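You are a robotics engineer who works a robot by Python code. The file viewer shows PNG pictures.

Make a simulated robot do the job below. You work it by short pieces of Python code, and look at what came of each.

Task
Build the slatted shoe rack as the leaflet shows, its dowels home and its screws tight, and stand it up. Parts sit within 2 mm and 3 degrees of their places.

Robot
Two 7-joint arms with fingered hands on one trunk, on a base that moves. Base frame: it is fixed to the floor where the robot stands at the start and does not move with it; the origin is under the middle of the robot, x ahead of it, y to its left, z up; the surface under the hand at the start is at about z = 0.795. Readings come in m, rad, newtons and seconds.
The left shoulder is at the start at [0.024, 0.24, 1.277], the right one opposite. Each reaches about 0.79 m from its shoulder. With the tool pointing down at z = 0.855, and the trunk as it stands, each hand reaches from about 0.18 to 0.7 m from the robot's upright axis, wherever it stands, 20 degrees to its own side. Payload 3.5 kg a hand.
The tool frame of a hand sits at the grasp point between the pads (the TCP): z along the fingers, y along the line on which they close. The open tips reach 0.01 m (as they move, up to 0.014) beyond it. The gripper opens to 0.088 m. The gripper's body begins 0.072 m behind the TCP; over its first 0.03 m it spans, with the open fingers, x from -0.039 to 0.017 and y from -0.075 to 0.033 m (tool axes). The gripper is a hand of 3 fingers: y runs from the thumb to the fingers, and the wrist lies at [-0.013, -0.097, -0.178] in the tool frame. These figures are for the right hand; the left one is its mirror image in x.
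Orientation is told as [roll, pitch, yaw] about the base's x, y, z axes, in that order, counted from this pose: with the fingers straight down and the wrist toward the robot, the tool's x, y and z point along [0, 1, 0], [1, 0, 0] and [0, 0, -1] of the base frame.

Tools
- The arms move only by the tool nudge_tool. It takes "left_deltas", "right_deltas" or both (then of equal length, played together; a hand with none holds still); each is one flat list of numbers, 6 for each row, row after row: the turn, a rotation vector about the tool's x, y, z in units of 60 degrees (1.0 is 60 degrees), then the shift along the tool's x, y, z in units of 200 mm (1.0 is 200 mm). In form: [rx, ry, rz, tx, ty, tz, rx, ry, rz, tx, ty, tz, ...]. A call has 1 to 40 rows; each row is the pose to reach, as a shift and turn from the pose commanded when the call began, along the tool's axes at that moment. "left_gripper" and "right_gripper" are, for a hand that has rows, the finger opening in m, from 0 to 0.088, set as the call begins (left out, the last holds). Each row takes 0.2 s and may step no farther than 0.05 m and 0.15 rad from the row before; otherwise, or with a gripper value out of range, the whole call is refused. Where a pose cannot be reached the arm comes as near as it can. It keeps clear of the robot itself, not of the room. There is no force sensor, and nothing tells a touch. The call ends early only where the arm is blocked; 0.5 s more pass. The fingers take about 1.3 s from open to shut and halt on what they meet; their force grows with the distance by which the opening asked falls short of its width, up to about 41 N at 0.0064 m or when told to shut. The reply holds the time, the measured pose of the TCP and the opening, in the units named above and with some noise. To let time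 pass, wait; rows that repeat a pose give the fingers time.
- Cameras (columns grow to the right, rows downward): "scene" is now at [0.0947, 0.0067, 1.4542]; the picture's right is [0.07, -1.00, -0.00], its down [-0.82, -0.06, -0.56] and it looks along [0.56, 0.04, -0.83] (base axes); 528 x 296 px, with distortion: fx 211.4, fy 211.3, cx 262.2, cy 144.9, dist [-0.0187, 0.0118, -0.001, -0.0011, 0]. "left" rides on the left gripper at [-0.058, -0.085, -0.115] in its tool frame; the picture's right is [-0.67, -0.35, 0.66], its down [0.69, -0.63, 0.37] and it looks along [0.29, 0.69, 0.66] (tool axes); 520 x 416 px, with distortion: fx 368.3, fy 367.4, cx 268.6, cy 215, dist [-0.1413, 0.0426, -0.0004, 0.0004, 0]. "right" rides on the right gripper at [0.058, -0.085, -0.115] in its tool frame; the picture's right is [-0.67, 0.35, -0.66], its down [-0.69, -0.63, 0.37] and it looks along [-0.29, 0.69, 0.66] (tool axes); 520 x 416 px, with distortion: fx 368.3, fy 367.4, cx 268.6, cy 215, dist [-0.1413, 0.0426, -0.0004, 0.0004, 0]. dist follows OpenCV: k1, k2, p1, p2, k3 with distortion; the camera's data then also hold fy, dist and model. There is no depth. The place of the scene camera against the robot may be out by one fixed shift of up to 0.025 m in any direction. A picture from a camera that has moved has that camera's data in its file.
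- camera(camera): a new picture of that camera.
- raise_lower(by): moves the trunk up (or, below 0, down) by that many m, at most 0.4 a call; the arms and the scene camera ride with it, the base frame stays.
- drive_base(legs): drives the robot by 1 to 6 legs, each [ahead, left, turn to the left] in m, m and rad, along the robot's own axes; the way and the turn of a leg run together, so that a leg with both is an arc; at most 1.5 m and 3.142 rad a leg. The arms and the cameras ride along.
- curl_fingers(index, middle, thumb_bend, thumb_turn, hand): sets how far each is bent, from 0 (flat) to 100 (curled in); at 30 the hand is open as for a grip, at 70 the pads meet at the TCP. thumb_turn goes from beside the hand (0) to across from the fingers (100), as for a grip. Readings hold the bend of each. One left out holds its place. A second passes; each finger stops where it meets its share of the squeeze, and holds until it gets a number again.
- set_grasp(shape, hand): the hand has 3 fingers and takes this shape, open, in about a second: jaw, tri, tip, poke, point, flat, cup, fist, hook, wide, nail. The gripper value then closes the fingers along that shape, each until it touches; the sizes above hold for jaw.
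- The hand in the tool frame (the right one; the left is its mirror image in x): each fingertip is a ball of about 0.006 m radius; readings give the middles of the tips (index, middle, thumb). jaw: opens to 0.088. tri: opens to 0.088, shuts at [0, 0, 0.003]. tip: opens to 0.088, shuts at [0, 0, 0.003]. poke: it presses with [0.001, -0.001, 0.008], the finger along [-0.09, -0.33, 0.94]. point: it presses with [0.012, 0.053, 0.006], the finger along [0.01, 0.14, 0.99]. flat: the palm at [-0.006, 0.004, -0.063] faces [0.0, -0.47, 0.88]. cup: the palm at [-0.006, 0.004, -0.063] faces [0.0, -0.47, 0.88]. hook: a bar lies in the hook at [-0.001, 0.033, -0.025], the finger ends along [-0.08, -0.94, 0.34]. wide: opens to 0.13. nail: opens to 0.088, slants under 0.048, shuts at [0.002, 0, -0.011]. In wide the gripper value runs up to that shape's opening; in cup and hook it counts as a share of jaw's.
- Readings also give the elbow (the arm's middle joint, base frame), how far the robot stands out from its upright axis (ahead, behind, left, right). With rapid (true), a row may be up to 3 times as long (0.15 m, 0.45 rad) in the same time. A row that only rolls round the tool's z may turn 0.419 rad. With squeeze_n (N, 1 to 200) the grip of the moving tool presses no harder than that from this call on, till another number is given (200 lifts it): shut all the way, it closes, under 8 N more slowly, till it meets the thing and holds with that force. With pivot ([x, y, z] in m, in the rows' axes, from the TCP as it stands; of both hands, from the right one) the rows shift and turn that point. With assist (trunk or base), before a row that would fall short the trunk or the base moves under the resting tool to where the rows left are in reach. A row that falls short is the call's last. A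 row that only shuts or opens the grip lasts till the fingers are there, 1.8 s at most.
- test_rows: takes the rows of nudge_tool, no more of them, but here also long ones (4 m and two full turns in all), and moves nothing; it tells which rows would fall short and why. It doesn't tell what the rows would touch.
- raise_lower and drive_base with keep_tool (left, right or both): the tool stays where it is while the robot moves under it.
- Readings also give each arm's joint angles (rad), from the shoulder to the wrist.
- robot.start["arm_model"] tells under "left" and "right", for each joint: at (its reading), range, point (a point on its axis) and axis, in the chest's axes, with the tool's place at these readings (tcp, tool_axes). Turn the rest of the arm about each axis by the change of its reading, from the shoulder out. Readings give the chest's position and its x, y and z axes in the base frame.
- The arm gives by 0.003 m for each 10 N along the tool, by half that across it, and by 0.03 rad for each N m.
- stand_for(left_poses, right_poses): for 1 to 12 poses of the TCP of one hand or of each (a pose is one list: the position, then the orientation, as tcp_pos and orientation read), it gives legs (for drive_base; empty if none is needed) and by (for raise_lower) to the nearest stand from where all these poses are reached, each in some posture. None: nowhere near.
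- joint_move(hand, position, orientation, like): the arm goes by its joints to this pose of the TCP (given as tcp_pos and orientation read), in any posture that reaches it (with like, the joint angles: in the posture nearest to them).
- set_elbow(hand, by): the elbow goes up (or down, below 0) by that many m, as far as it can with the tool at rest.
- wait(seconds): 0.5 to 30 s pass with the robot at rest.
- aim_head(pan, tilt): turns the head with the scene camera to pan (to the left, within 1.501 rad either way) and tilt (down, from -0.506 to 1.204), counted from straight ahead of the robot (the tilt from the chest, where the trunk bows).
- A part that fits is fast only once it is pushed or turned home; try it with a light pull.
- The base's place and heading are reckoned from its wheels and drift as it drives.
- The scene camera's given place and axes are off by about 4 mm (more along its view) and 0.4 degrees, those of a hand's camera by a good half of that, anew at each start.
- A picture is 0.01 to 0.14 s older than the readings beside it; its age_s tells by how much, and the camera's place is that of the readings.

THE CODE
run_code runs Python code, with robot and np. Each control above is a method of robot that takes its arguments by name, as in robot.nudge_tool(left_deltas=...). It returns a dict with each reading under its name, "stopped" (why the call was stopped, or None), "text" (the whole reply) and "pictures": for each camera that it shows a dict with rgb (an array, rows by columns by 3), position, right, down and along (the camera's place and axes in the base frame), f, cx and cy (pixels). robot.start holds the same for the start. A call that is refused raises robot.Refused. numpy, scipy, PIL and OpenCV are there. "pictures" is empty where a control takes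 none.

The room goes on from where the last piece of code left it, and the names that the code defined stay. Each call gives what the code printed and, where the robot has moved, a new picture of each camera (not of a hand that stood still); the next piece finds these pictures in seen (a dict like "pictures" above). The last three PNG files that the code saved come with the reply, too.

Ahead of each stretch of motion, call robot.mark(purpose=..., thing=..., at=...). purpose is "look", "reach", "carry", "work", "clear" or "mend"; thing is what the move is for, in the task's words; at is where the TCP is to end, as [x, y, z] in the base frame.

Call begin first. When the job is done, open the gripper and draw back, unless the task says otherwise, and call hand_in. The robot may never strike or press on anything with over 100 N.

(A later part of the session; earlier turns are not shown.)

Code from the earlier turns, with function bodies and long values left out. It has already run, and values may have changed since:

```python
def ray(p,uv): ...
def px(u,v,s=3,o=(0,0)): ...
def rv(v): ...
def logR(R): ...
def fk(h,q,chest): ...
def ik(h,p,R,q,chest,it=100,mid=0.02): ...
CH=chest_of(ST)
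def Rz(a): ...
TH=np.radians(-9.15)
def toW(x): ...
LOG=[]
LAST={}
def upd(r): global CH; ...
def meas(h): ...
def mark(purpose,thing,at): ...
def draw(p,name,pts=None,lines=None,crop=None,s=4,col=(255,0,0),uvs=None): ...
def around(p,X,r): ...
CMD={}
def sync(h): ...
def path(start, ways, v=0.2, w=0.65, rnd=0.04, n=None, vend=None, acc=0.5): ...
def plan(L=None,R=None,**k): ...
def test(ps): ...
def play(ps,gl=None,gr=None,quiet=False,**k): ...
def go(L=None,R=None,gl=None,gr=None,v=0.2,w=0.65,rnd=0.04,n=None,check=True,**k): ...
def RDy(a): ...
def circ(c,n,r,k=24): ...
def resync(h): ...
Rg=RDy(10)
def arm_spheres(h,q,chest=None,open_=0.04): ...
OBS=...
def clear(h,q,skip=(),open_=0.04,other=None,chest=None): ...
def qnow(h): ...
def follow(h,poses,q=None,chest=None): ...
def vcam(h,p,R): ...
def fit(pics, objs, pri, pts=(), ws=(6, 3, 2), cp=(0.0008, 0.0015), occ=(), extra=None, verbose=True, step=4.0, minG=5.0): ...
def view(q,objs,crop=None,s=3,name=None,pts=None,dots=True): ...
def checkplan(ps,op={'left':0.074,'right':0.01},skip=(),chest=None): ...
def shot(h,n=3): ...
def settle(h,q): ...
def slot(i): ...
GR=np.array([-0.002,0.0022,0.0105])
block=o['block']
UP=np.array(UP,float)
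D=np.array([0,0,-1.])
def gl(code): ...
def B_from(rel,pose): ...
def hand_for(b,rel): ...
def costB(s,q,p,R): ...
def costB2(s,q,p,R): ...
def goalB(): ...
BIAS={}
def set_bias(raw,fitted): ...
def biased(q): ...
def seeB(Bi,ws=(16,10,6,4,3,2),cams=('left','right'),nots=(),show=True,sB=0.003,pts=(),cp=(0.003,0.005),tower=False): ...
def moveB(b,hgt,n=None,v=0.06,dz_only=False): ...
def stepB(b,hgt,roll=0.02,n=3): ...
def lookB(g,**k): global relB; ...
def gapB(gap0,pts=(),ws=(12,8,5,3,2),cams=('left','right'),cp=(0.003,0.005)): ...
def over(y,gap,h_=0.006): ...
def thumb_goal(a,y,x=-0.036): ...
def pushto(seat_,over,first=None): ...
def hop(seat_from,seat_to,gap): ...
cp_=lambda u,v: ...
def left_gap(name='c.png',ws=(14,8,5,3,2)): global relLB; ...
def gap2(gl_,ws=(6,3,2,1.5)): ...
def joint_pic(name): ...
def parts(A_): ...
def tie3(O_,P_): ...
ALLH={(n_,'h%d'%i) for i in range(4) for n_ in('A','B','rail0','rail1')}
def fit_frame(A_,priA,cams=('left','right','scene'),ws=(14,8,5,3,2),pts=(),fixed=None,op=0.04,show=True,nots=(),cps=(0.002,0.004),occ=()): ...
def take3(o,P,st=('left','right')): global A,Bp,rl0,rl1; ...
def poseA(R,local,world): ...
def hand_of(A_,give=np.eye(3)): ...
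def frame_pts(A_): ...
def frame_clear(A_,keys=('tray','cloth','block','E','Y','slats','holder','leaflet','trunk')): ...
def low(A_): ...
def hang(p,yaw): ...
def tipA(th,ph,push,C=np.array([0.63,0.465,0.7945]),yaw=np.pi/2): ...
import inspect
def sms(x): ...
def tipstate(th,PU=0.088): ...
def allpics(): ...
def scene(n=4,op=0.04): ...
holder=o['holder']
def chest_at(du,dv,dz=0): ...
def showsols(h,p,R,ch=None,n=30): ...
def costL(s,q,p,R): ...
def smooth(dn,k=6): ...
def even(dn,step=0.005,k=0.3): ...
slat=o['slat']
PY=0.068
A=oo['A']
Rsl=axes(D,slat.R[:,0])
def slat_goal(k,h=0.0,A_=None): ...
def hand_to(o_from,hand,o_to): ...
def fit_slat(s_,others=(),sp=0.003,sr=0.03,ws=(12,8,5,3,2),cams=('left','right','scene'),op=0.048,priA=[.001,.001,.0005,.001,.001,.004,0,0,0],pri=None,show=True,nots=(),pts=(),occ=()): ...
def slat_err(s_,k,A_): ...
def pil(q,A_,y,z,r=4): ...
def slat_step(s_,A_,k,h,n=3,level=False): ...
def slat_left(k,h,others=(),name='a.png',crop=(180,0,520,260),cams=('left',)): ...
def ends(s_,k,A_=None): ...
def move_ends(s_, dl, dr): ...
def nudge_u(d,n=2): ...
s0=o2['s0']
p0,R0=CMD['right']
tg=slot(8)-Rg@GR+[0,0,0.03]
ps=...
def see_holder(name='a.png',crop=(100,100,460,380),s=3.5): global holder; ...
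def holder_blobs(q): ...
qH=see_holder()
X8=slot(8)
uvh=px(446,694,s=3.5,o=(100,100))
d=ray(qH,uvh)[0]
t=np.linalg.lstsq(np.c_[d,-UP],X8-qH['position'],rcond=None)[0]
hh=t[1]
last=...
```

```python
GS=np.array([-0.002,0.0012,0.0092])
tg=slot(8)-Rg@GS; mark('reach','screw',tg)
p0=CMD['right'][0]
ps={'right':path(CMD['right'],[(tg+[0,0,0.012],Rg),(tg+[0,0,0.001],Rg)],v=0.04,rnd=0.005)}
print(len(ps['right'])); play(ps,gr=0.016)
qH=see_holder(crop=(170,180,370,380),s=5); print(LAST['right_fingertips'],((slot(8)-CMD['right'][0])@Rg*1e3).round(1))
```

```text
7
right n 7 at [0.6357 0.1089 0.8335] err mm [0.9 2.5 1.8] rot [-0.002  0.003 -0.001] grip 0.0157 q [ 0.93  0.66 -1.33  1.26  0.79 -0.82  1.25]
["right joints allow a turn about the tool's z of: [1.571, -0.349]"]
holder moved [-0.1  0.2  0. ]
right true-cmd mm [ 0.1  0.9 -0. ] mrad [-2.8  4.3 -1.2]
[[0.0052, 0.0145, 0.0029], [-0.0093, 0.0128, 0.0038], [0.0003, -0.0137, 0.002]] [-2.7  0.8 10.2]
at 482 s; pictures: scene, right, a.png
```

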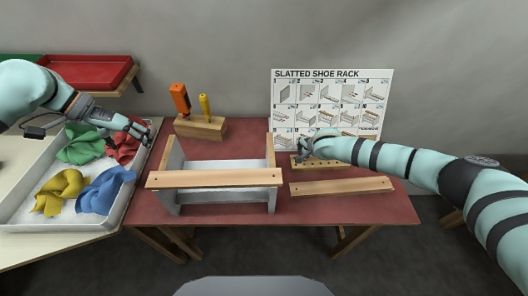

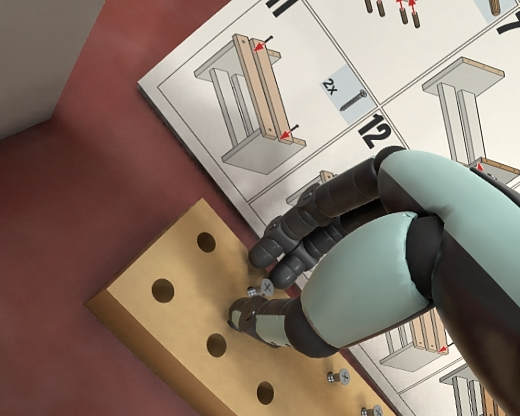

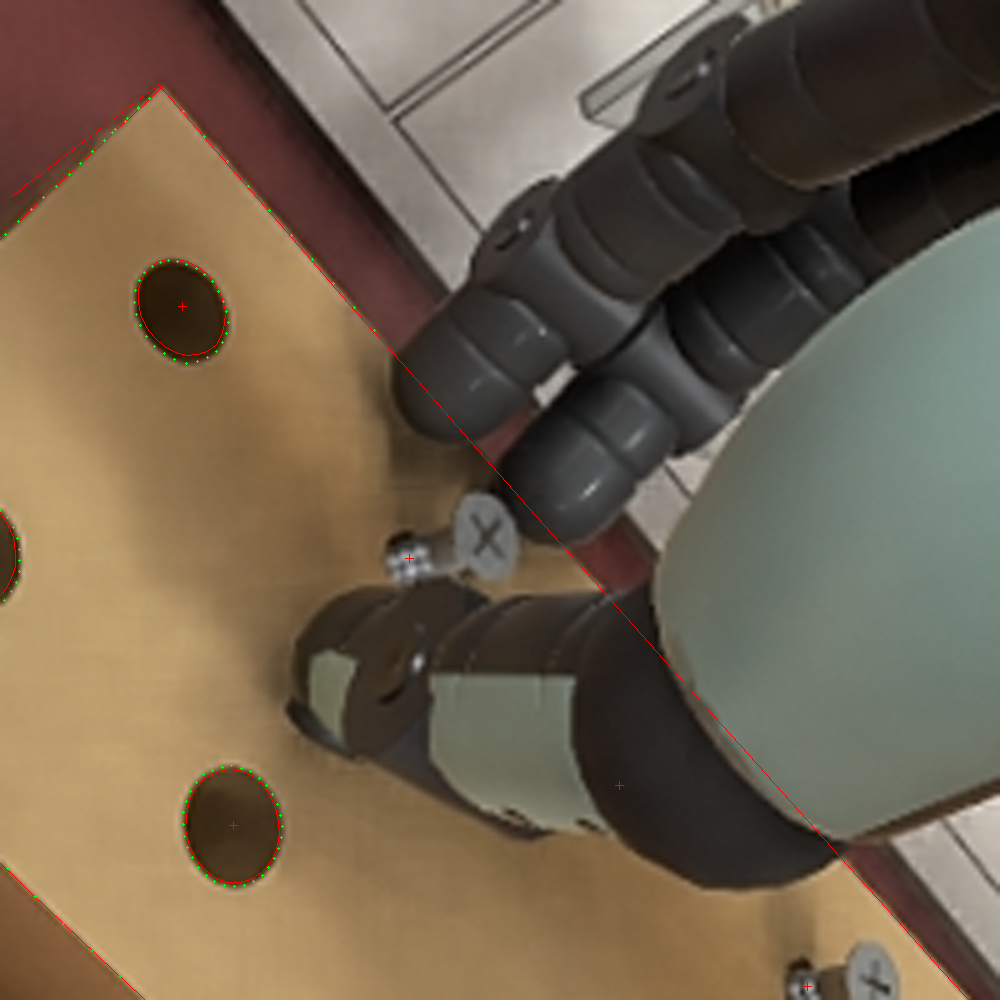

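```python
def head_h(q,X,uv):
    d=ray(q,uv)[0]; t=np.linalg.lstsq(np.c_[d,-UP],X-q['position'],rcond=None)[0]; return q['position']+t[0]*d-X
print(head_h(qH,slot(8),px(487,537,s=5,o=(170,180))),head_h(qH,slot(10),px(875,985,s=5,o=(170,180))))
tg=slot(8)-Rg@GS
play({'right':path(CMD['right'],[(tg,Rg)],n=2)},quiet=True)
r=play({'right':[CMD['right']]},gr=0.0,squeeze_n=4); print(r['right_fingertips'])
qH=see_holder(crop=(200,220,330,350),s=8); print(((slot(8)-CMD['right'][0])@Rg*1e3).round(1))
```

```text
[-0.0002 -0.0004  0.0101] [-0.0003 -0.0003  0.0082]
["right joints allow a turn about the tool's z of: [1.571, -0.349]"]
right n 1 at [0.6352 0.1088 0.8338] err mm [0.6 2.2 3.1] rot [-0.002  0.003 -0.001] grip 0.0007 q [ 0.93  0.66 -1.33  1.26  0.8  -0.82  1.24]
["right joints allow a turn about the tool's z of: [1.571, -0.349]"]
[[0.0053, 0.0065, 0.0031], [-0.0088, 0.0067, 0.0036], [0.0009, -0.0116, 0.0032]]
holder moved [0.1 0.1 0. ]
right true-cmd mm [-0.2  0.7  1.5] mrad [-1.5  6.3 -1. ]
[-2.7  1.4 10.7]
at 483 s; pictures: scene, right, a.png
```

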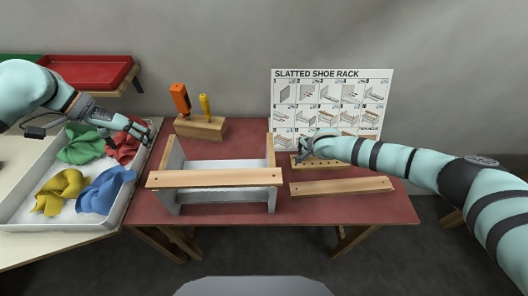

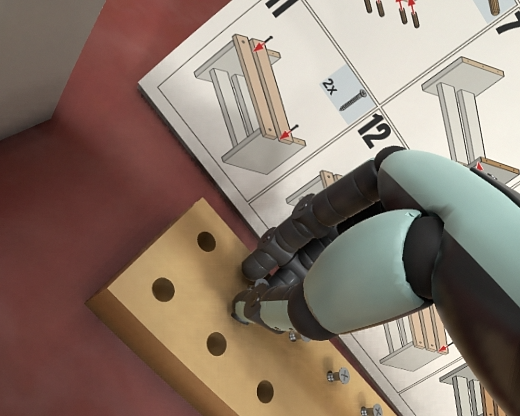

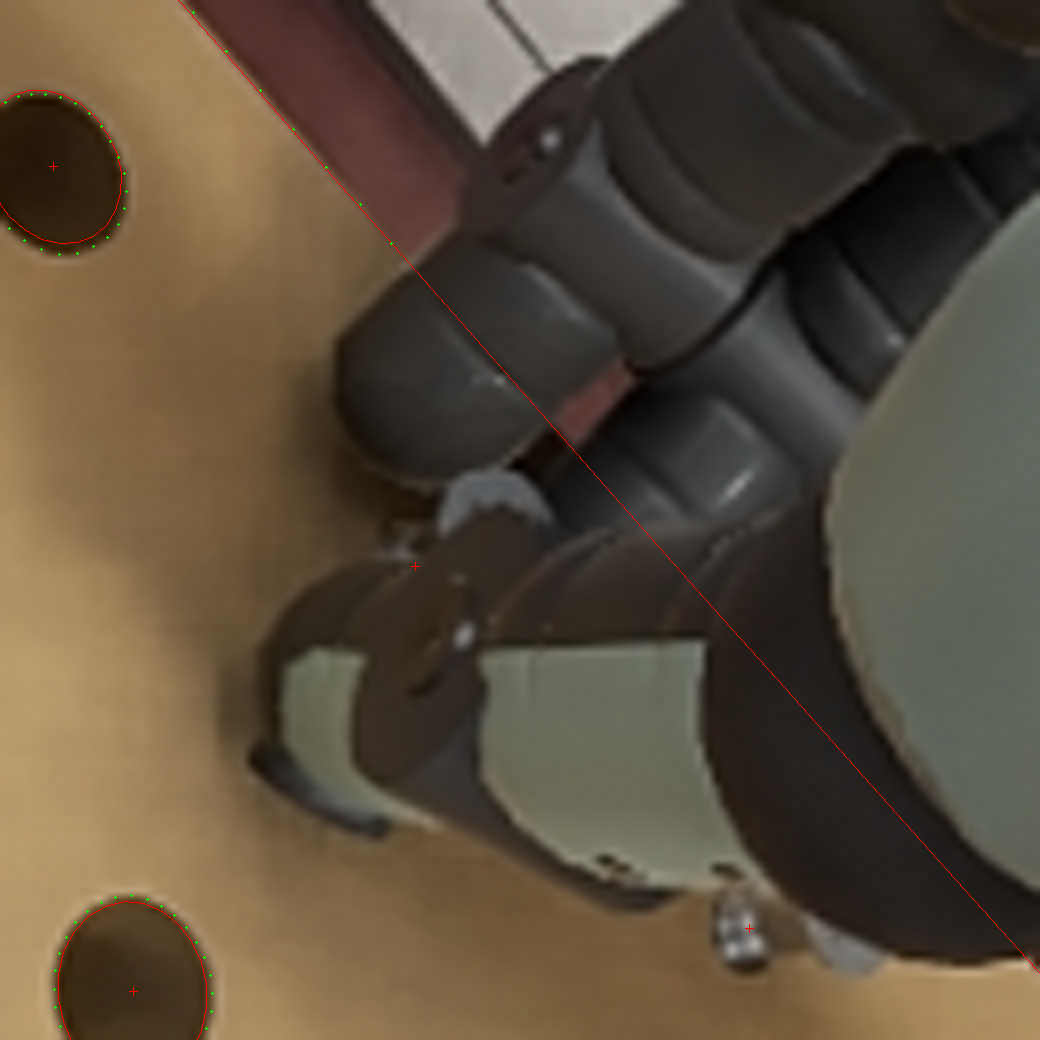

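```python
p0=CMD['right'][0]; tg=p0+[0,0,0.002]
r=play({'right':[(tg,Rg)]*3}); print(r['right_fingertips'])
qH=see_holder(crop=(200,220,330,350),s=8); print(((slot(8)-CMD['right'][0])@Rg*1e3).round(1))
```

```text
right n 3 at [0.6349 0.1083 0.835 ] err mm [0.5 1.1 0.8] rot [-0.002  0.003 -0.001] grip 0.0 q [ 0.93  0.66 -1.32  1.26  0.8  -0.82  1.25]
["right joints allow a turn about the tool's z of: [1.571, -0.349]"]
[[0.0053, 0.0026, 0.0035], [-0.01, 0.0032, 0.0027], [-0.0002, -0.0031, 0.0022]]
holder moved [-0.  0.  0.]
right true-cmd mm [-0.1  0.1 -1.4] mrad [-0.8  7.1 -0.6]
[-2.8  1.7 11.2]
at 485 s; pictures: scene, a.png
```

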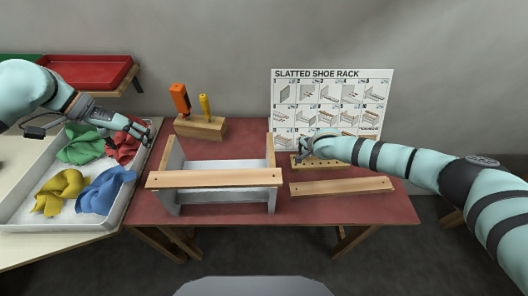

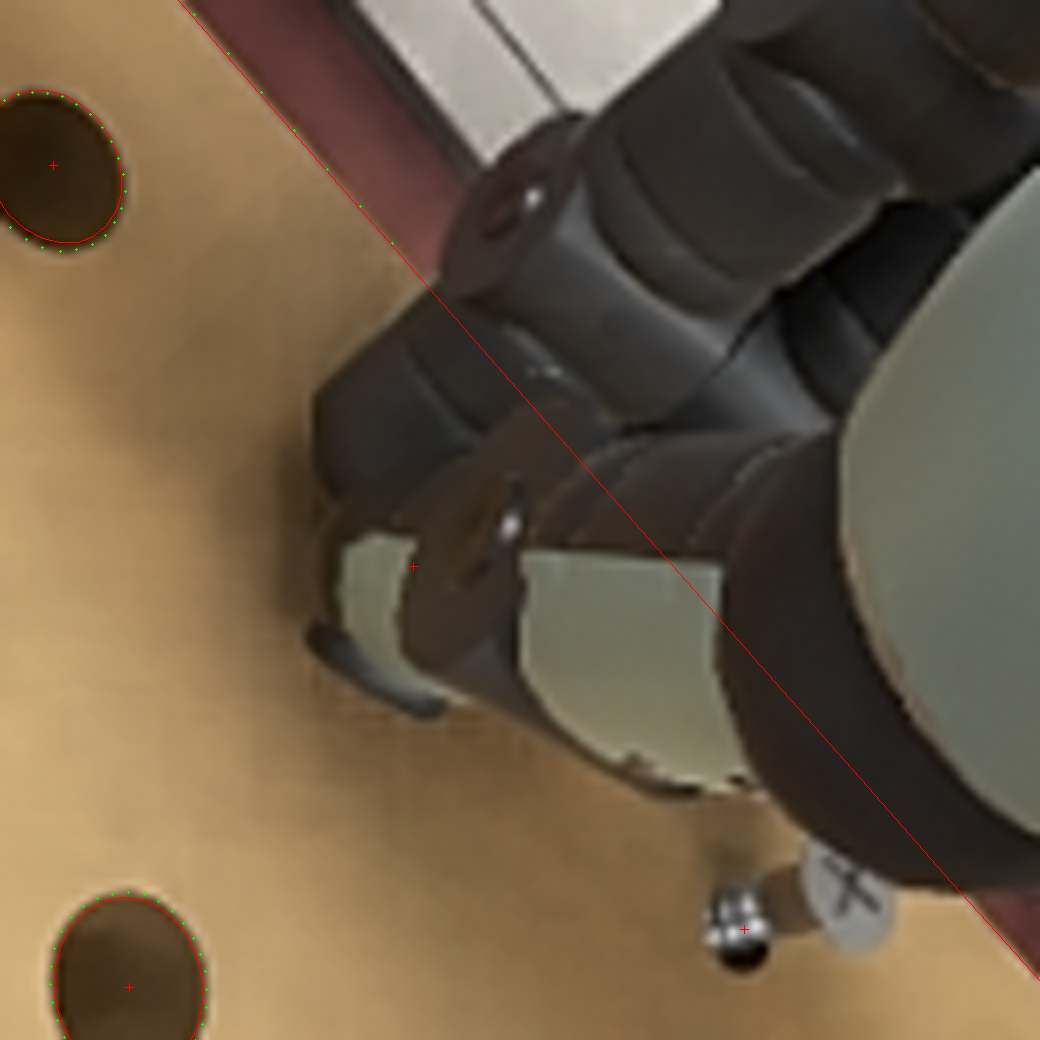

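```python
HL=s0.W([0,0.149,0.0069]); mark('carry','screw',HL+[0,0,0.018])
p0=CMD['right'][0]; r=go(R=[(p0+[0,0,0.012],Rg)],v=0.04); print(r['right_fingertips'])
qH=see_holder(crop=(180,220,330,370),s=7); print(((slot(8)-CMD['right'][0])@Rg*1e3).round(1))
q=scene(8); draw(q,'b.png',crop=around(q,slot(8),22),s=20)
```

```text
right n 4 at [0.6361 0.108  0.846 ] err mm [1.8 0.7 1.2] rot [-0.002  0.001 -0.001] grip 0.0 q [ 0.94  0.68 -1.32  1.31  0.82 -0.85  1.25]
["right joints allow a turn about the tool's z of: [1.571, -0.349]"]
[[0.0053, 0.0026, 0.0035], [-0.0096, 0.0021, 0.0034], [-0.0002, -0.0031, 0.0022]]
holder moved [ 0.2 -0.5  0. ]
right true-cmd mm [ 0.2 -0.5 -0.1] mrad [0.2 7.  1.7]
[-2.8  1.6 23.2]
at 486 s; pictures: scene, right, a.png, b.png
```

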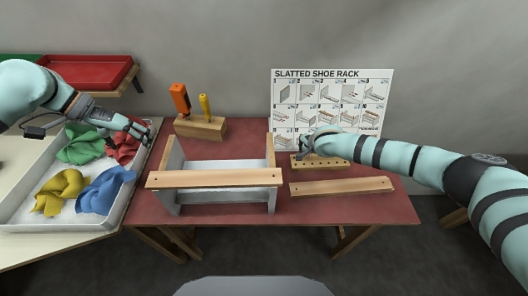

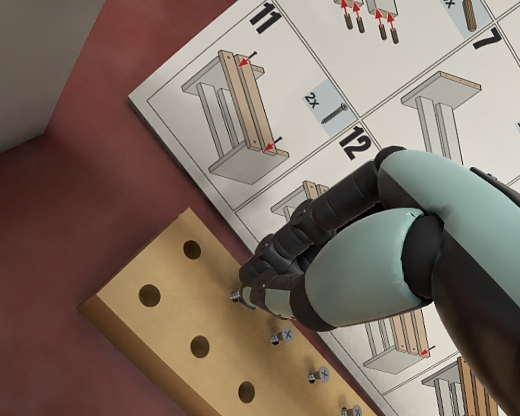

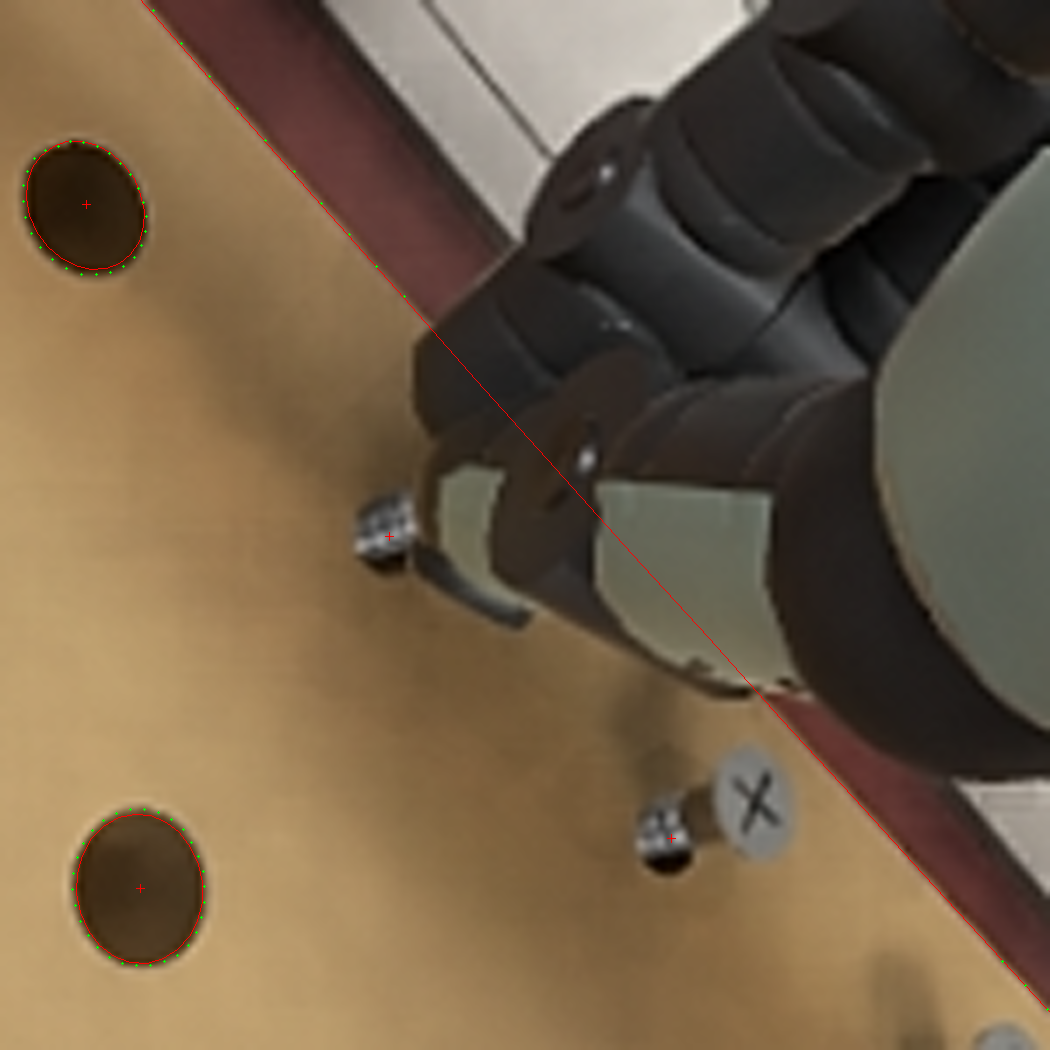

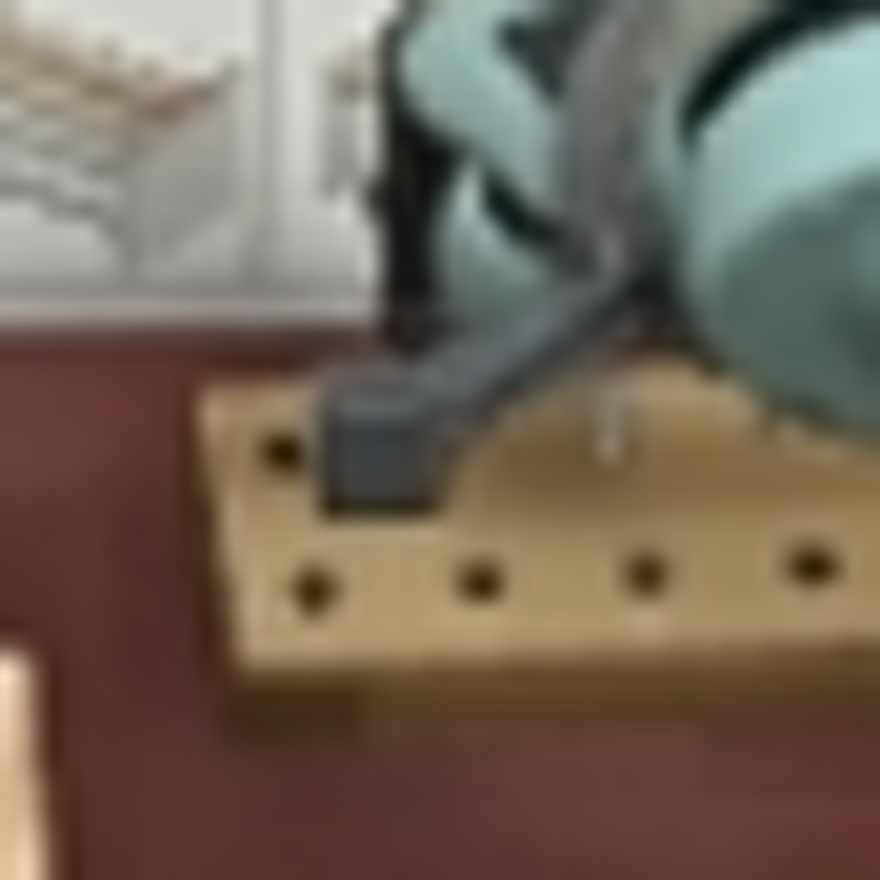

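```python
p0=CMD['right'][0]; r=go(R=[(p0+[0,0,0.022],Rg)],v=0.05); print(r['right_fingertips'])
qH=see_holder(crop=(180,250,280,350),s=10); print(((slot(8)-CMD['right'][0])@Rg*1e3).round(1))
```

```text
right n 5 at [0.6377 0.1082 0.8681] err mm [3.1 1.4 1.4] rot [-0.002  0.003 -0.001] grip 0.0 q [ 0.96  0.72 -1.3   1.38  0.86 -0.91  1.26]
["right joints allow a turn about the tool's z of: [1.745, -0.349]"]
[[0.0053, 0.0026, 0.0035], [-0.0102, 0.0012, 0.0028], [-0.0001, -0.0017, 0.0026]]
holder moved [0.1 0.2 0. ]
right true-cmd mm [ 0.5 -0.4 -0.3] mrad [-1.   6.9  0.2]
[-2.   1.3 44.8]
at 487 s; pictures: scene, right, a.png
```

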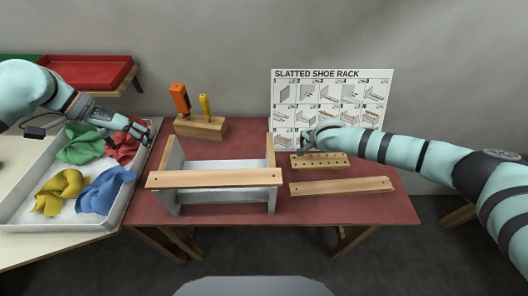

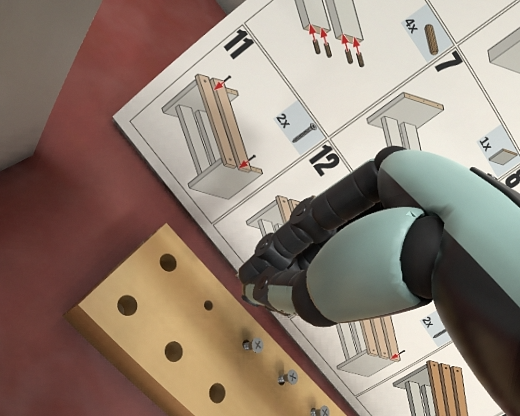

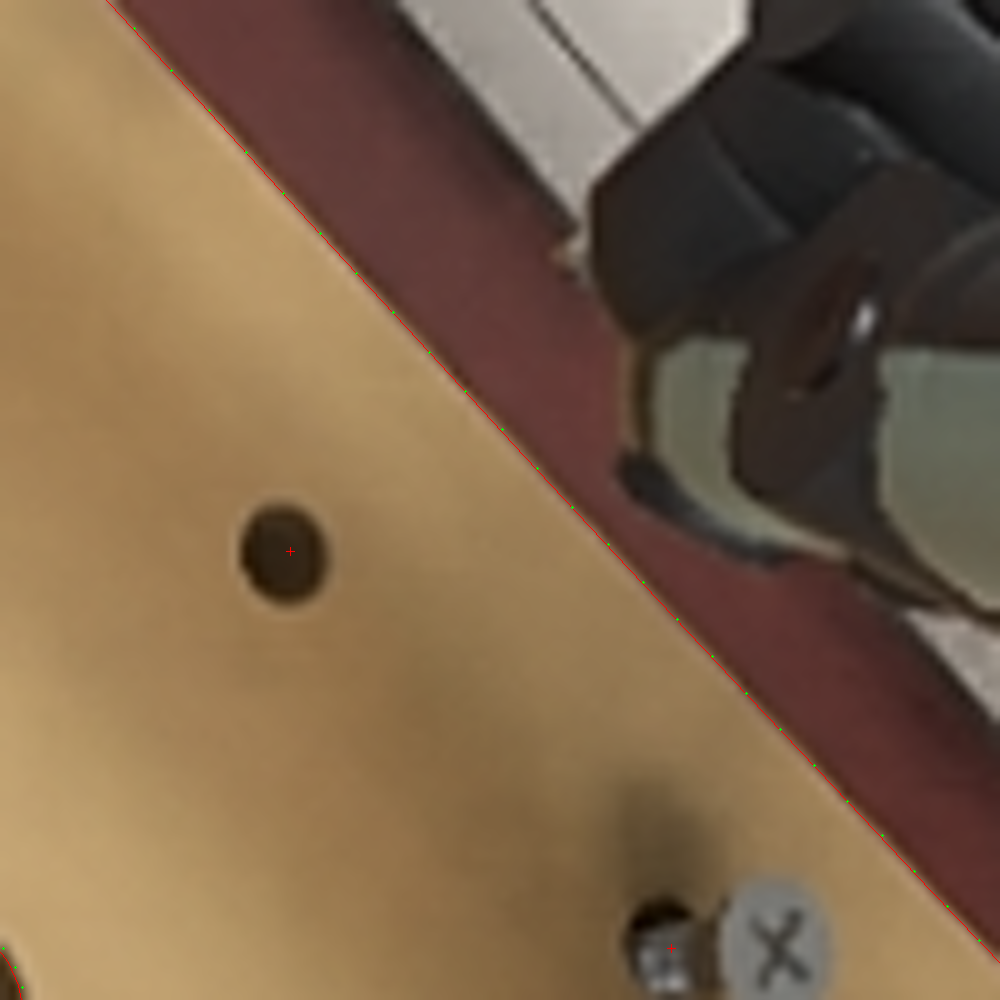

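```python
q=shot('right',10); draw(q,'a.png',crop=(222,255,262,295),s=24)
qt=vcam('right',np.zeros(3),np.eye(3)); d=ray(qt,px(555,258,s=10,o=(180,250)))[0]
for t in np.arange(0.15,0.19,0.004): X=qt['position']+t*d; print((X*1e3).round(1),round(np.linalg.norm(X-[-0.0024,0.003,-0.002])*1e3,1))
qs=scene(10); draw(qs,'b.png',crop=around(qs,CMD['right'][0],22),s=20,pts=[CMD['right'][0]])
```

```text
[11.3 -4.4  2.4] 16.2
[10.  -2.2  5.4] 15.3
[ 8.7 -0.   8.5] 15.5
[ 7.3  2.2 11.6] 16.7
[ 6.   4.4 14.6] 18.7
[ 4.7  6.6 17.7] 21.3
[ 3.4  8.8 20.8] 24.2
[ 2.1 11.  23.8] 27.4
[ 0.8 13.2 26.9] 30.8
[-0.6 15.4 30. ] 34.3
[-1.9 17.6 33. ] 38.0
at 487 s; pictures: a.png, b.png
```

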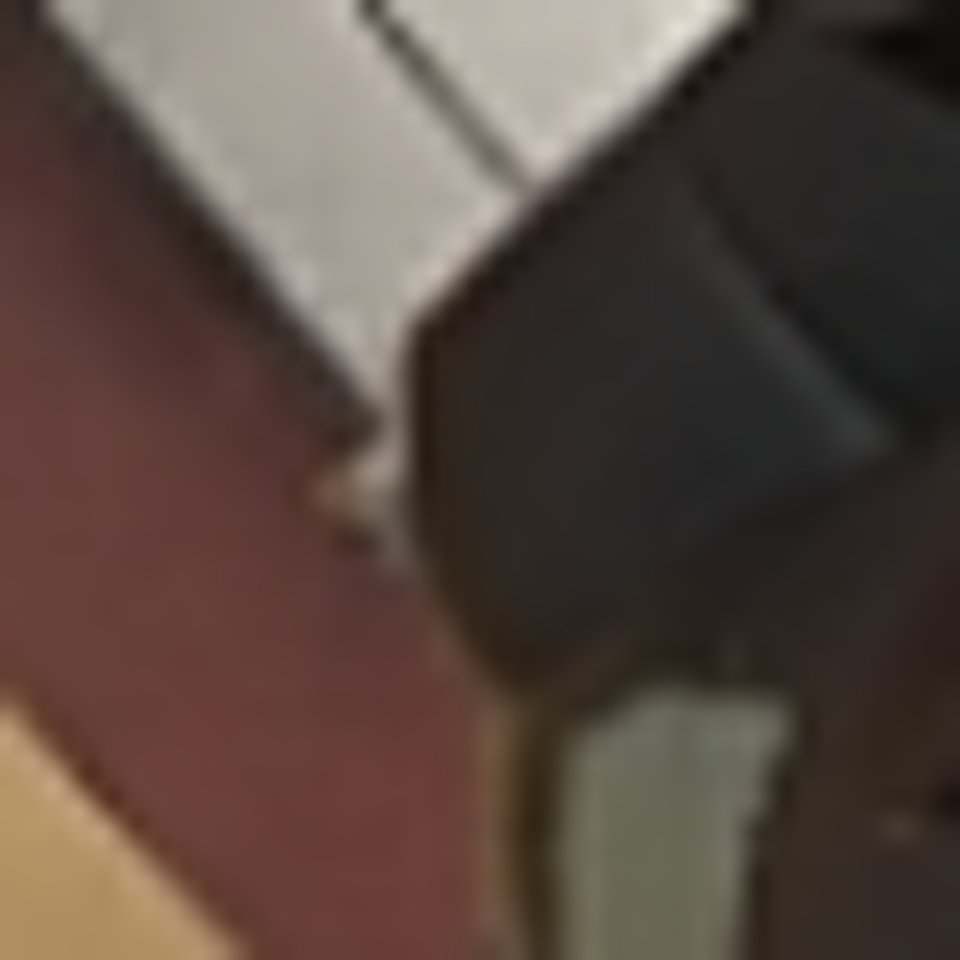

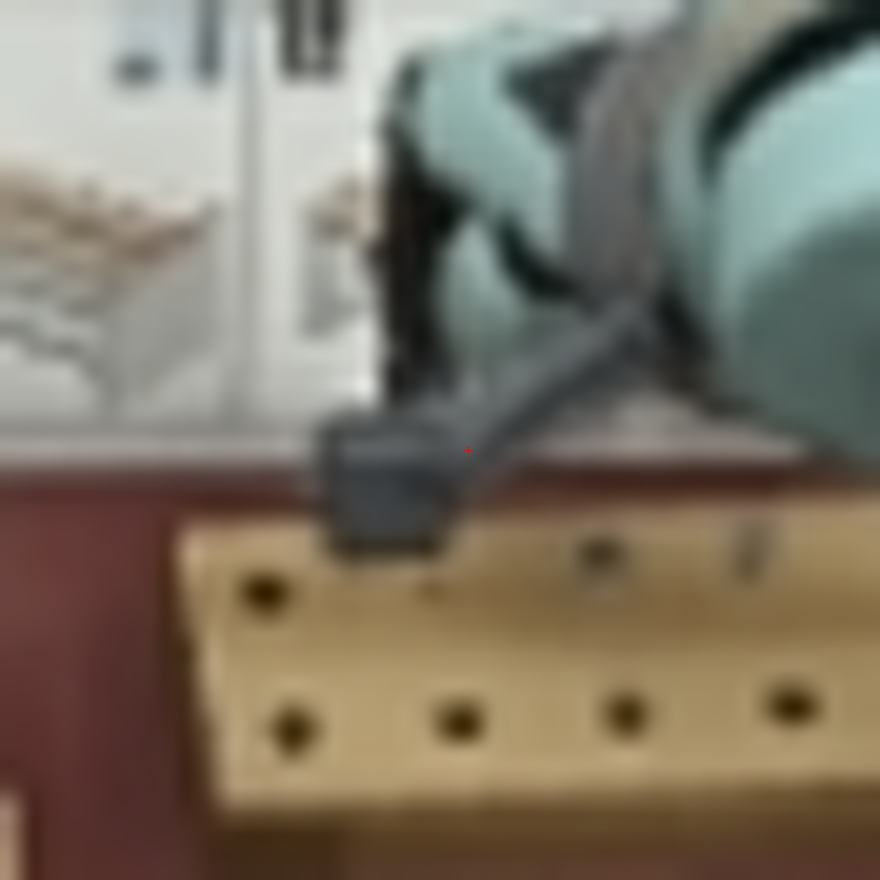

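```python
tipT=np.array([0.0008,0.0132,0.0269]); axT=tipT-[-0.0024,0.003,-0.002]; axT/=np.linalg.norm(axT)
def screw_hand(X,yaw,axT,tipT,frac=1.0):
    R=RDy(yaw); a=R@axT; w=np.cross(a,D); R=rv(w/np.linalg.norm(w)*np.arccos(a@D)*frac)@R; return X-R@tipT,R
SLf=arm_spheres('left',qnow('left'),open_=0.07)
for yaw in(20,35,50,65):
    p,R=screw_hand(HL+[0,0,-0.012],yaw,axT,tipT); ps=plan(R=[(np.array([0.58,0.14,1.03]),RDy(20)),(p+[0,-0.02,0.05],R),(p,R)]); Q,E=follow('right',ps['right'])
    print(yaw,Q[-1].round(2),E.max().round(4),clear('right',Q[-1],other=SLf,open_=0.0,skip=('s0','A')),test(ps).split('\n')[0][:200])
pts=fk('right',qnow('right'),CH)[2]; print(np.round(pts,3))
```

```text
20 [ 1.74 -0.37 -1.57  0.69  1.86 -1.46  1.5 ] 0.0045 (-0.008, 'trunk') right hand would fall short: row 16, 17, 18 (row 16: the arm would meet the robot's body; short by 0.02 m and 0.017 rad; no clear posture reaches the last pose from here; it does with the base 0.071 m
35 [ 1.59 -0.37 -1.33  0.71  1.59 -1.52  1.23] 0.0001 (-0.005, 'trunk') right hand would fall short: row 16, 17, 18 (row 16: the arm would meet the robot's body; short by 0.01 m and 0.0 rad; no clear posture reaches the last pose from here; it does with the base 0.071 m a
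50 [ 1.57 -0.33 -1.32  0.77  1.59 -1.45  0.95] 0.0001 (-0.001, 'trunk') right hand would fall short: row 17, 18 (row 17: the arm would meet the robot's body; short by 0.024 m and 0.0 rad; no clear posture reaches the last pose from here; it does with the base 0.071 m ahea
65 [ 1.56 -0.3  -1.32  0.79  1.62 -1.39  0.65] 0.0001 (0.003, 'trunk') right hand would fall short: row 17, 18 (row 17: the arm would meet the robot's body; short by 0.012 m and 0.0 rad; no clear posture reaches the last pose from here; it does with the base 0.071 m ahea
[[ 0.1    0.1    1.278]
 [ 0.116  0.035  1.286]
 [ 0.183 -0.015  1.25 ]
 [ 0.351 -0.106  1.158]
 [ 0.425 -0.061  1.116]
 [ 0.543  0.078  1.048]
 [ 0.575  0.084  1.004]]
at 487 s; pictures: scene
```

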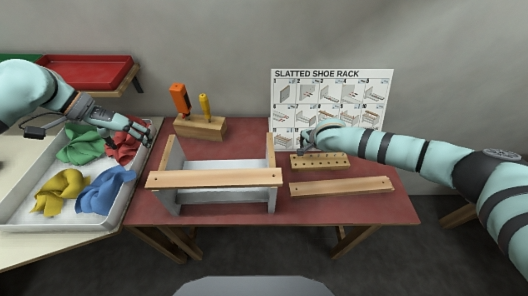

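```python
base0=toW([LAST['robot x, y, heading'][0],LAST['robot x, y, heading'][1],0]); print(base0,LAST['robot x, y, heading'][2]-TH if 'TH' in globals() else None)
def chest_mv(du,dv,dh,dz=0):
    return (base0+Rz(dh)@(CH[0]-base0)+[du,dv,dz],Rz(dh)@CH[1])
def holeW(k,side): return A.W([0.085+0.014,PY*(1-k),0 if side=='L' else 0.298])
RP=[screw_hand(holeW(0,'L')-[0,0,0.012],45,axT,tipT),screw_hand(holeW(2,'L')-[0,0,0.012],45,axT,tipT),screw_hand(holeW(0,'R'),20,axT,tipT),(slot(13)+[0,0,0.011],Rg),(np.array([0.52,0,0.807]),Rsl),(np.array([0.464,0.376,0.978]),RDy(1.5))]
LP=[(np.array([0.80,0.544,0.98]),RDy(-10)),(np.array([0.80,0.544,1.04]),RDy(-10)),(holeW(0,'L')+[0,0,0.16],RDy(-75)),(holeW(0,'R')+[0,0,0.16],RDy(-60)),(holeW(2,'R')+[0,0,0.16],RDy(-60)),(np.array([0.525,0.585,1.035]),RDy(-84))]
qR0=np.array([1.27,0.3,-1.4,1.5,1.25,-1.6,1.5]); qL0_=np.array([1.1,0.8,-0.9,1.5,1.8,-1.3,0.2])
for du,dv,dh in((0.05,0.08,0),(0.05,0.12,0),(0.07,0.10,0),(0.07,0.13,0),(0.07,0.10,0.1),(0.08,0.10,0.15),(0.04,0.15,0)):
    ch=chest_mv(du,dv,dh); out=[]
    for h,PS,q0 in(('right',RP,qR0),('left',LP,qL0_)):
        for p,R in PS:
            q,e=ik(h,p,R,q0,ch,60); out.append('%s(%.2f %.2f)'%('' if e<1e-3 else 'X',q[1],q[3]))
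        out.append('|')
    print(du,dv,dh,' '.join(out))
```

```text
[0.0816 0.2714 0.    ] -0.005302373442518854
0.05 0.08 0 (-0.02 1.47) (-0.13 0.80) (0.94 2.30) (1.10 1.24) (1.24 1.76) (0.39 2.10) | (0.58 0.91) (0.66 1.01) (1.40 2.34) (0.41 1.96) (0.36 1.45) (1.25 1.93) |
0.05 0.12 0 (0.12 1.64) (0.04 1.06) (1.09 2.34) (1.02 1.12) (1.30 1.69) (0.52 2.21) | (0.51 0.88) (0.59 0.99) (1.26 2.35) (0.28 1.82) (0.24 1.31) (1.17 1.97) |
0.07 0.1 0 (0.04 1.61) (-0.01 1.07) (1.02 2.39) (1.16 1.29) (1.30 1.79) (0.43 2.20) | (0.62 1.07) (0.69 1.16) (1.37 2.42) (0.34 1.95) (0.32 1.48) (1.25 2.03) |
0.07 0.13 0 (0.14 1.73) (0.11 1.22) (1.14 2.42) (1.13 1.20) (1.34 1.73) (0.53 2.28) | (0.56 1.05) (0.63 1.14) (1.26 2.42) (0.24 1.84) (0.23 1.37) (1.18 2.06) |
0.07 0.1 0.1 (0.14 1.69) (0.13 1.21) (1.14 2.47) (1.30 1.38) (1.40 1.84) (0.50 2.27) | (0.44 0.86) (0.51 0.97) (1.21 2.34) (0.24 1.87) (0.19 1.36) (1.10 1.94) |
0.08 0.1 0.15 (0.18 1.76) (0.21 1.32) X(0.70 2.48) (1.38 1.46) (1.45 1.89) (0.51 2.32) | (0.38 0.84) (0.46 0.95) (1.16 2.33) (0.19 1.86) (0.14 1.35) (1.05 1.93) |
0.04 0.15 0 (0.22 1.72) (0.14 1.15) (1.19 2.32) (0.91 0.94) (1.31 1.59) (0.63 2.26) | (0.40 0.73) (0.49 0.86) (1.14 2.30) (0.19 1.68) (0.13 1.13) (1.08 1.94) |
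at 487 s; pictures: none, as the robot has not moved
```

```python
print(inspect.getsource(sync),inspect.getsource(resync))
pI,RI=screw_hand(HL,40,axT,tipT)
pre=pI+[-0.05,-0.17,0.04]
p0=CMD['right'][0]
ps=plan(R=[(p0+[-0.015,0,0.06],Rg),(np.array([0.56,0.15,1.04]),rv(0.5*logR(RI@Rg.T))@Rg),(pre,RI)],v=0.17,rnd=0.06)
checkplan(ps,op={'left':0.07,'right':0.0})
```

```text
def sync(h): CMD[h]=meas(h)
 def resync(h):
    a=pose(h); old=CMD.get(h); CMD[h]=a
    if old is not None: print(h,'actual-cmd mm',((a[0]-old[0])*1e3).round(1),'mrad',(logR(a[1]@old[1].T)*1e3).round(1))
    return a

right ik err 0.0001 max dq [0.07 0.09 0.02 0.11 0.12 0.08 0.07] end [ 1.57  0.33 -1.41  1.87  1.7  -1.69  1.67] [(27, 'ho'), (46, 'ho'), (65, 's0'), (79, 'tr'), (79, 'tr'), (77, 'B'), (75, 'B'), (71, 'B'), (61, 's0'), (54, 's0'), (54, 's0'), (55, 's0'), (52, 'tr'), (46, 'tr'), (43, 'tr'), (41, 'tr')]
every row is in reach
at 487 s; pictures: scene
```

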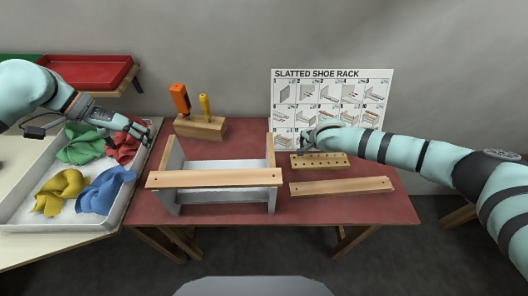

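```python
prev=None
for r_ in LOG:
    b=r_.get('robot x, y, heading')
    if b is not None:
        if prev is not None and np.abs(np.array(b)-prev).max()>0.01: print(r_['clock'],prev,b,[l for l in r_['text'].split('\n') if not l.startswith(('left_','right_'))])
        prev=np.array(b)
print(TH,BIAS)
```

```text
2.5 [0.0009 0.0002 0.001 ] [0.1238, 0.2552, -0.165] ['clock: 2.5', 'trunk travel left (down, up): [-0.352, 0.103]', 'robot x, y, heading: [0.1238, 0.2552, -0.165]', 'stands out: [0.494, 0.247, 0.387, 0.301]', 'chest position: [0.1036, 0.2614, 1.2765]', 'chest axes: [[0.9862, -0.1627, -0.0318], [0.1627, 0.9867, -0.0018], [0.0316, -0.0034, 0.9995]]', 'head pan, tilt: [0.07, 0.942]']
-0.15969762655748115 {'scene': (array([ 0.0028,  0.0112, -0.0034]), array([[ 1.    ,  0.0082, -0.0011],
       [-0.0082,  0.9999,  0.0101],
       [ 0.0012, -0.0101,  0.9999]]))}
at 487 s; pictures: none, as the robot has not moved
```

```python
mark('carry','screw',pI)
play(ps)
b0=np.array(LAST['robot x, y, heading'])
r=upd(robot.drive_base(legs=[[0.05,0.12,0.0]]))
b1=np.array(LAST['robot x, y, heading']); print(b0,b1,r['stopped'])
def ride(b0,b1):
    a=toW([b0[0],b0[1],0]); b=toW([b1[0],b1[1],0]); dR=Rz(b1[2]-b0[2])
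    for h in CMD: CMD[h]=(b+dR@(CMD[h][0]-a),dR@CMD[h][1]); print(h,CMD[h][0],((meas(h)[0]-CMD[h][0])*1e3).round(1))
    return b-a
db=ride(b0,b1); OBS['trunk']=(OBS['trunk'][0]+db,)+tuple(OBS['trunk'][1:])
qs=scene(4,0.03); qs['not']=ALLH; qL=shot('left',3); qR=shot('right',3)
objs=list(parts(A).values())+[s0,holder,block]
view(qs,objs,s=3,name='a.png'); view(qL,objs,s=2,name='b.png'); view(qR,objs,s=2,name='c.png')
```

```text
right n 16 at [0.4064 0.3565 1.0516] err mm [2.  3.5 2.2] rot [-0.004  0.007 -0.   ] grip 0.0 q [ 1.6   0.33 -1.42  1.86  1.72 -1.66  1.65]
["right joints allow a turn about the tool's z of: [1.047, -2.094]"]
[ 0.1237  0.255  -0.165 ] [ 0.1924  0.3705 -0.166 ] None
left [0.5774 0.7121 1.0295] [ 2.1 -2.1  0.7]
right [0.454  0.4776 1.0494] [ 5.2 -1.4  2.6]
at 492 s; pictures: scene, right, left, a.png, b.png, c.png
```

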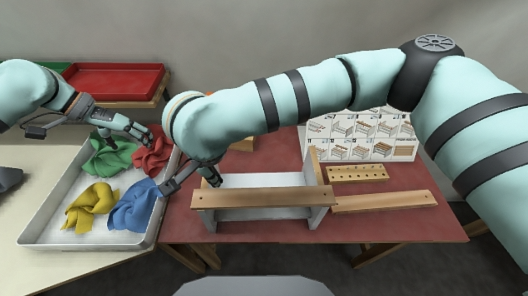

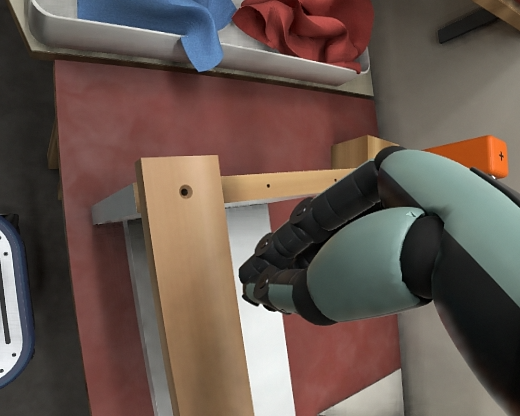

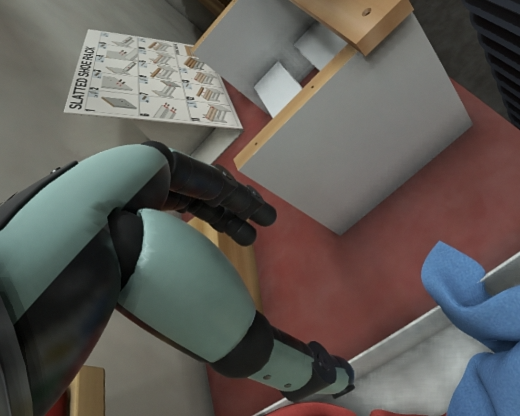

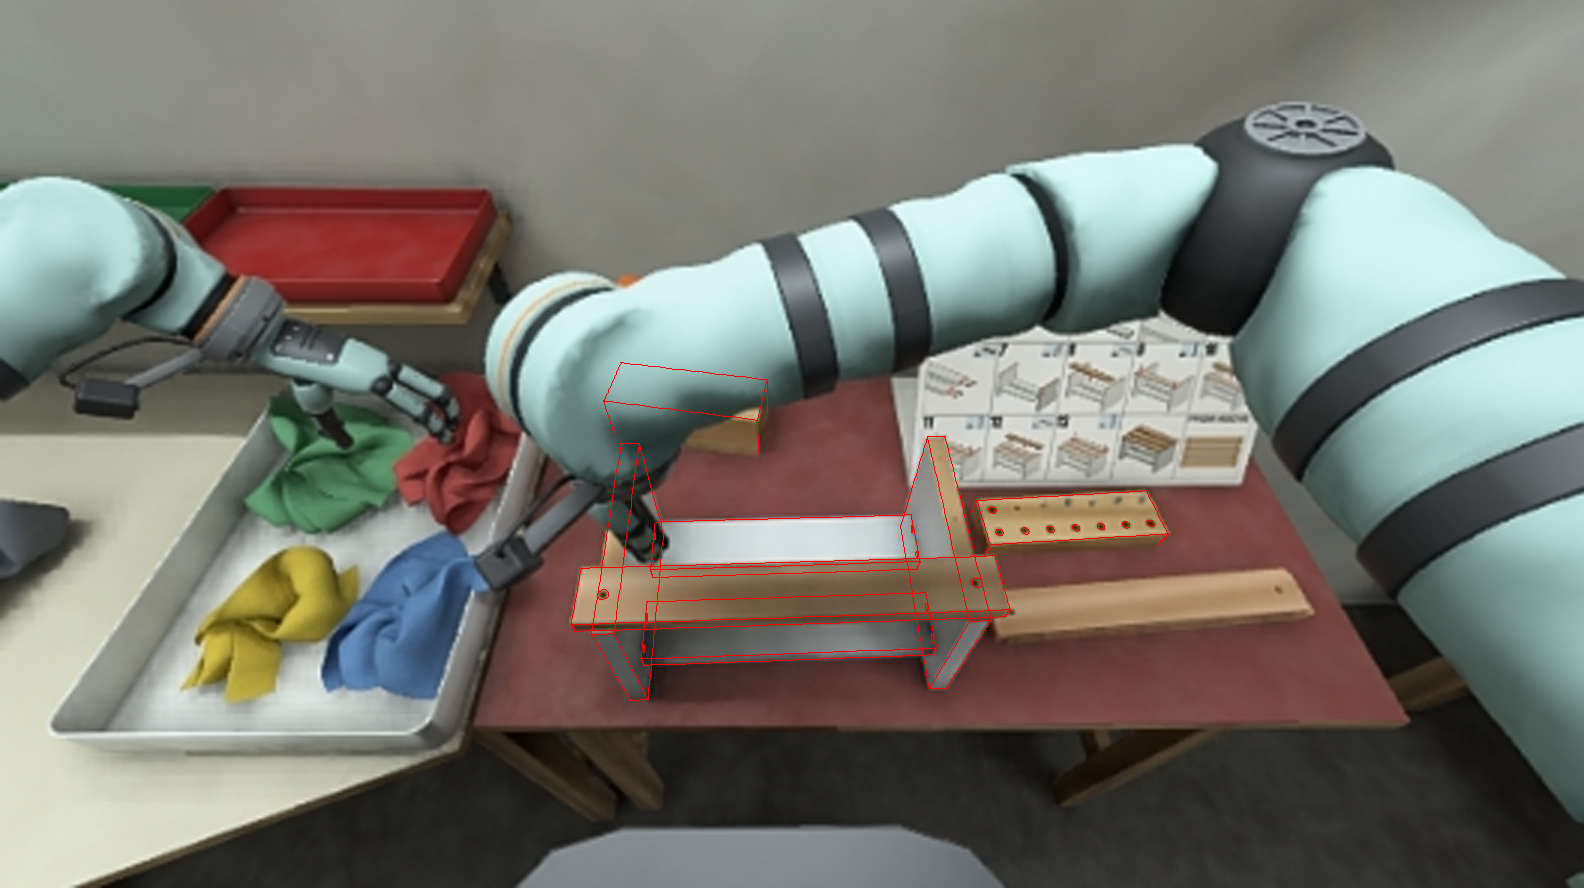

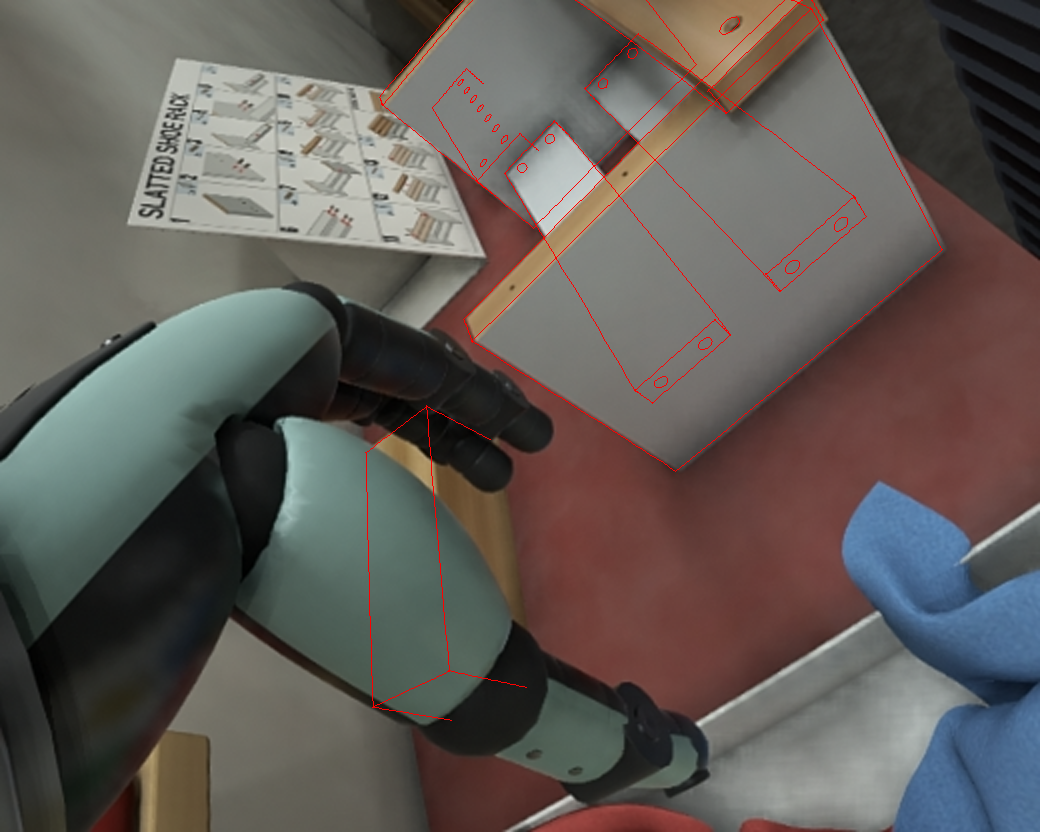

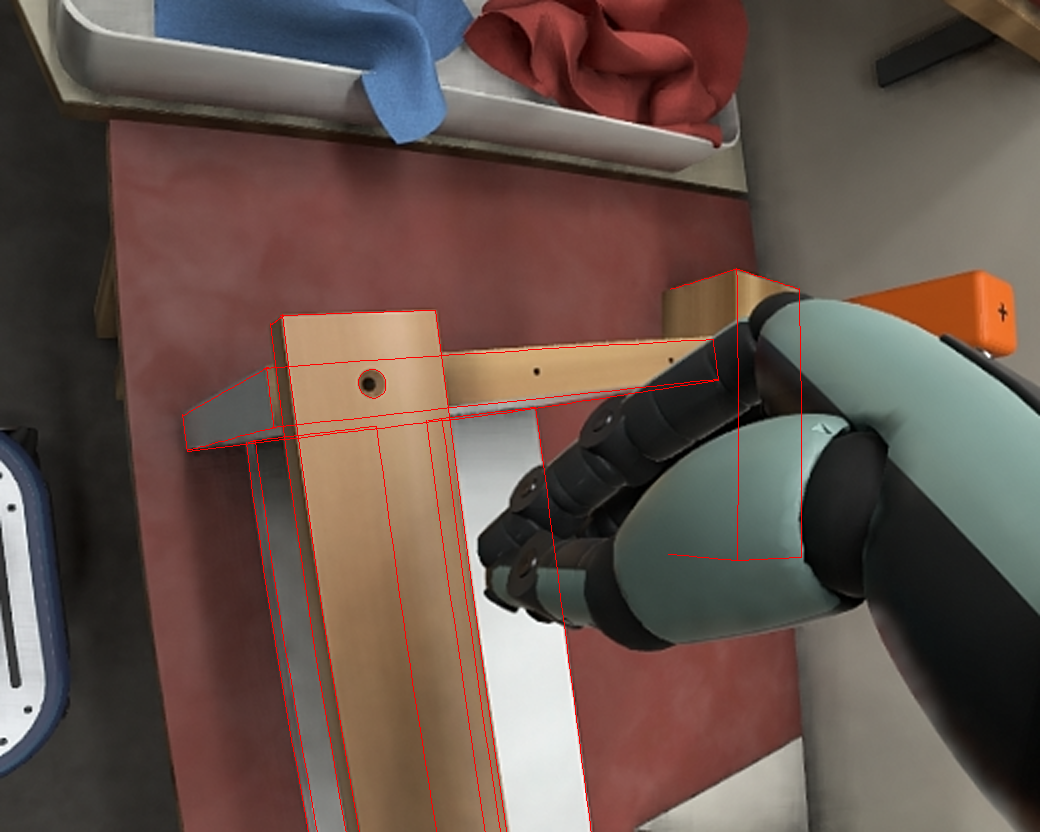

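```python
qs=scene(12,0.03); c=CMD['right'][0]
draw(qs,'a.png',crop=around(qs,c,22),s=20); draw(shot('right',8),'b.png',crop=(210,240,290,320),s=12); draw(qs,'c.png',crop=(160,130,480,250),s=5); print(LAST['right_fingertips'])
```

```text
[[0.0053, 0.0026, 0.0035], [-0.0102, 0.0012, 0.0028], [-0.0001, -0.0017, 0.0026]]
at 492 s; pictures: a.png, b.png, c.png
```

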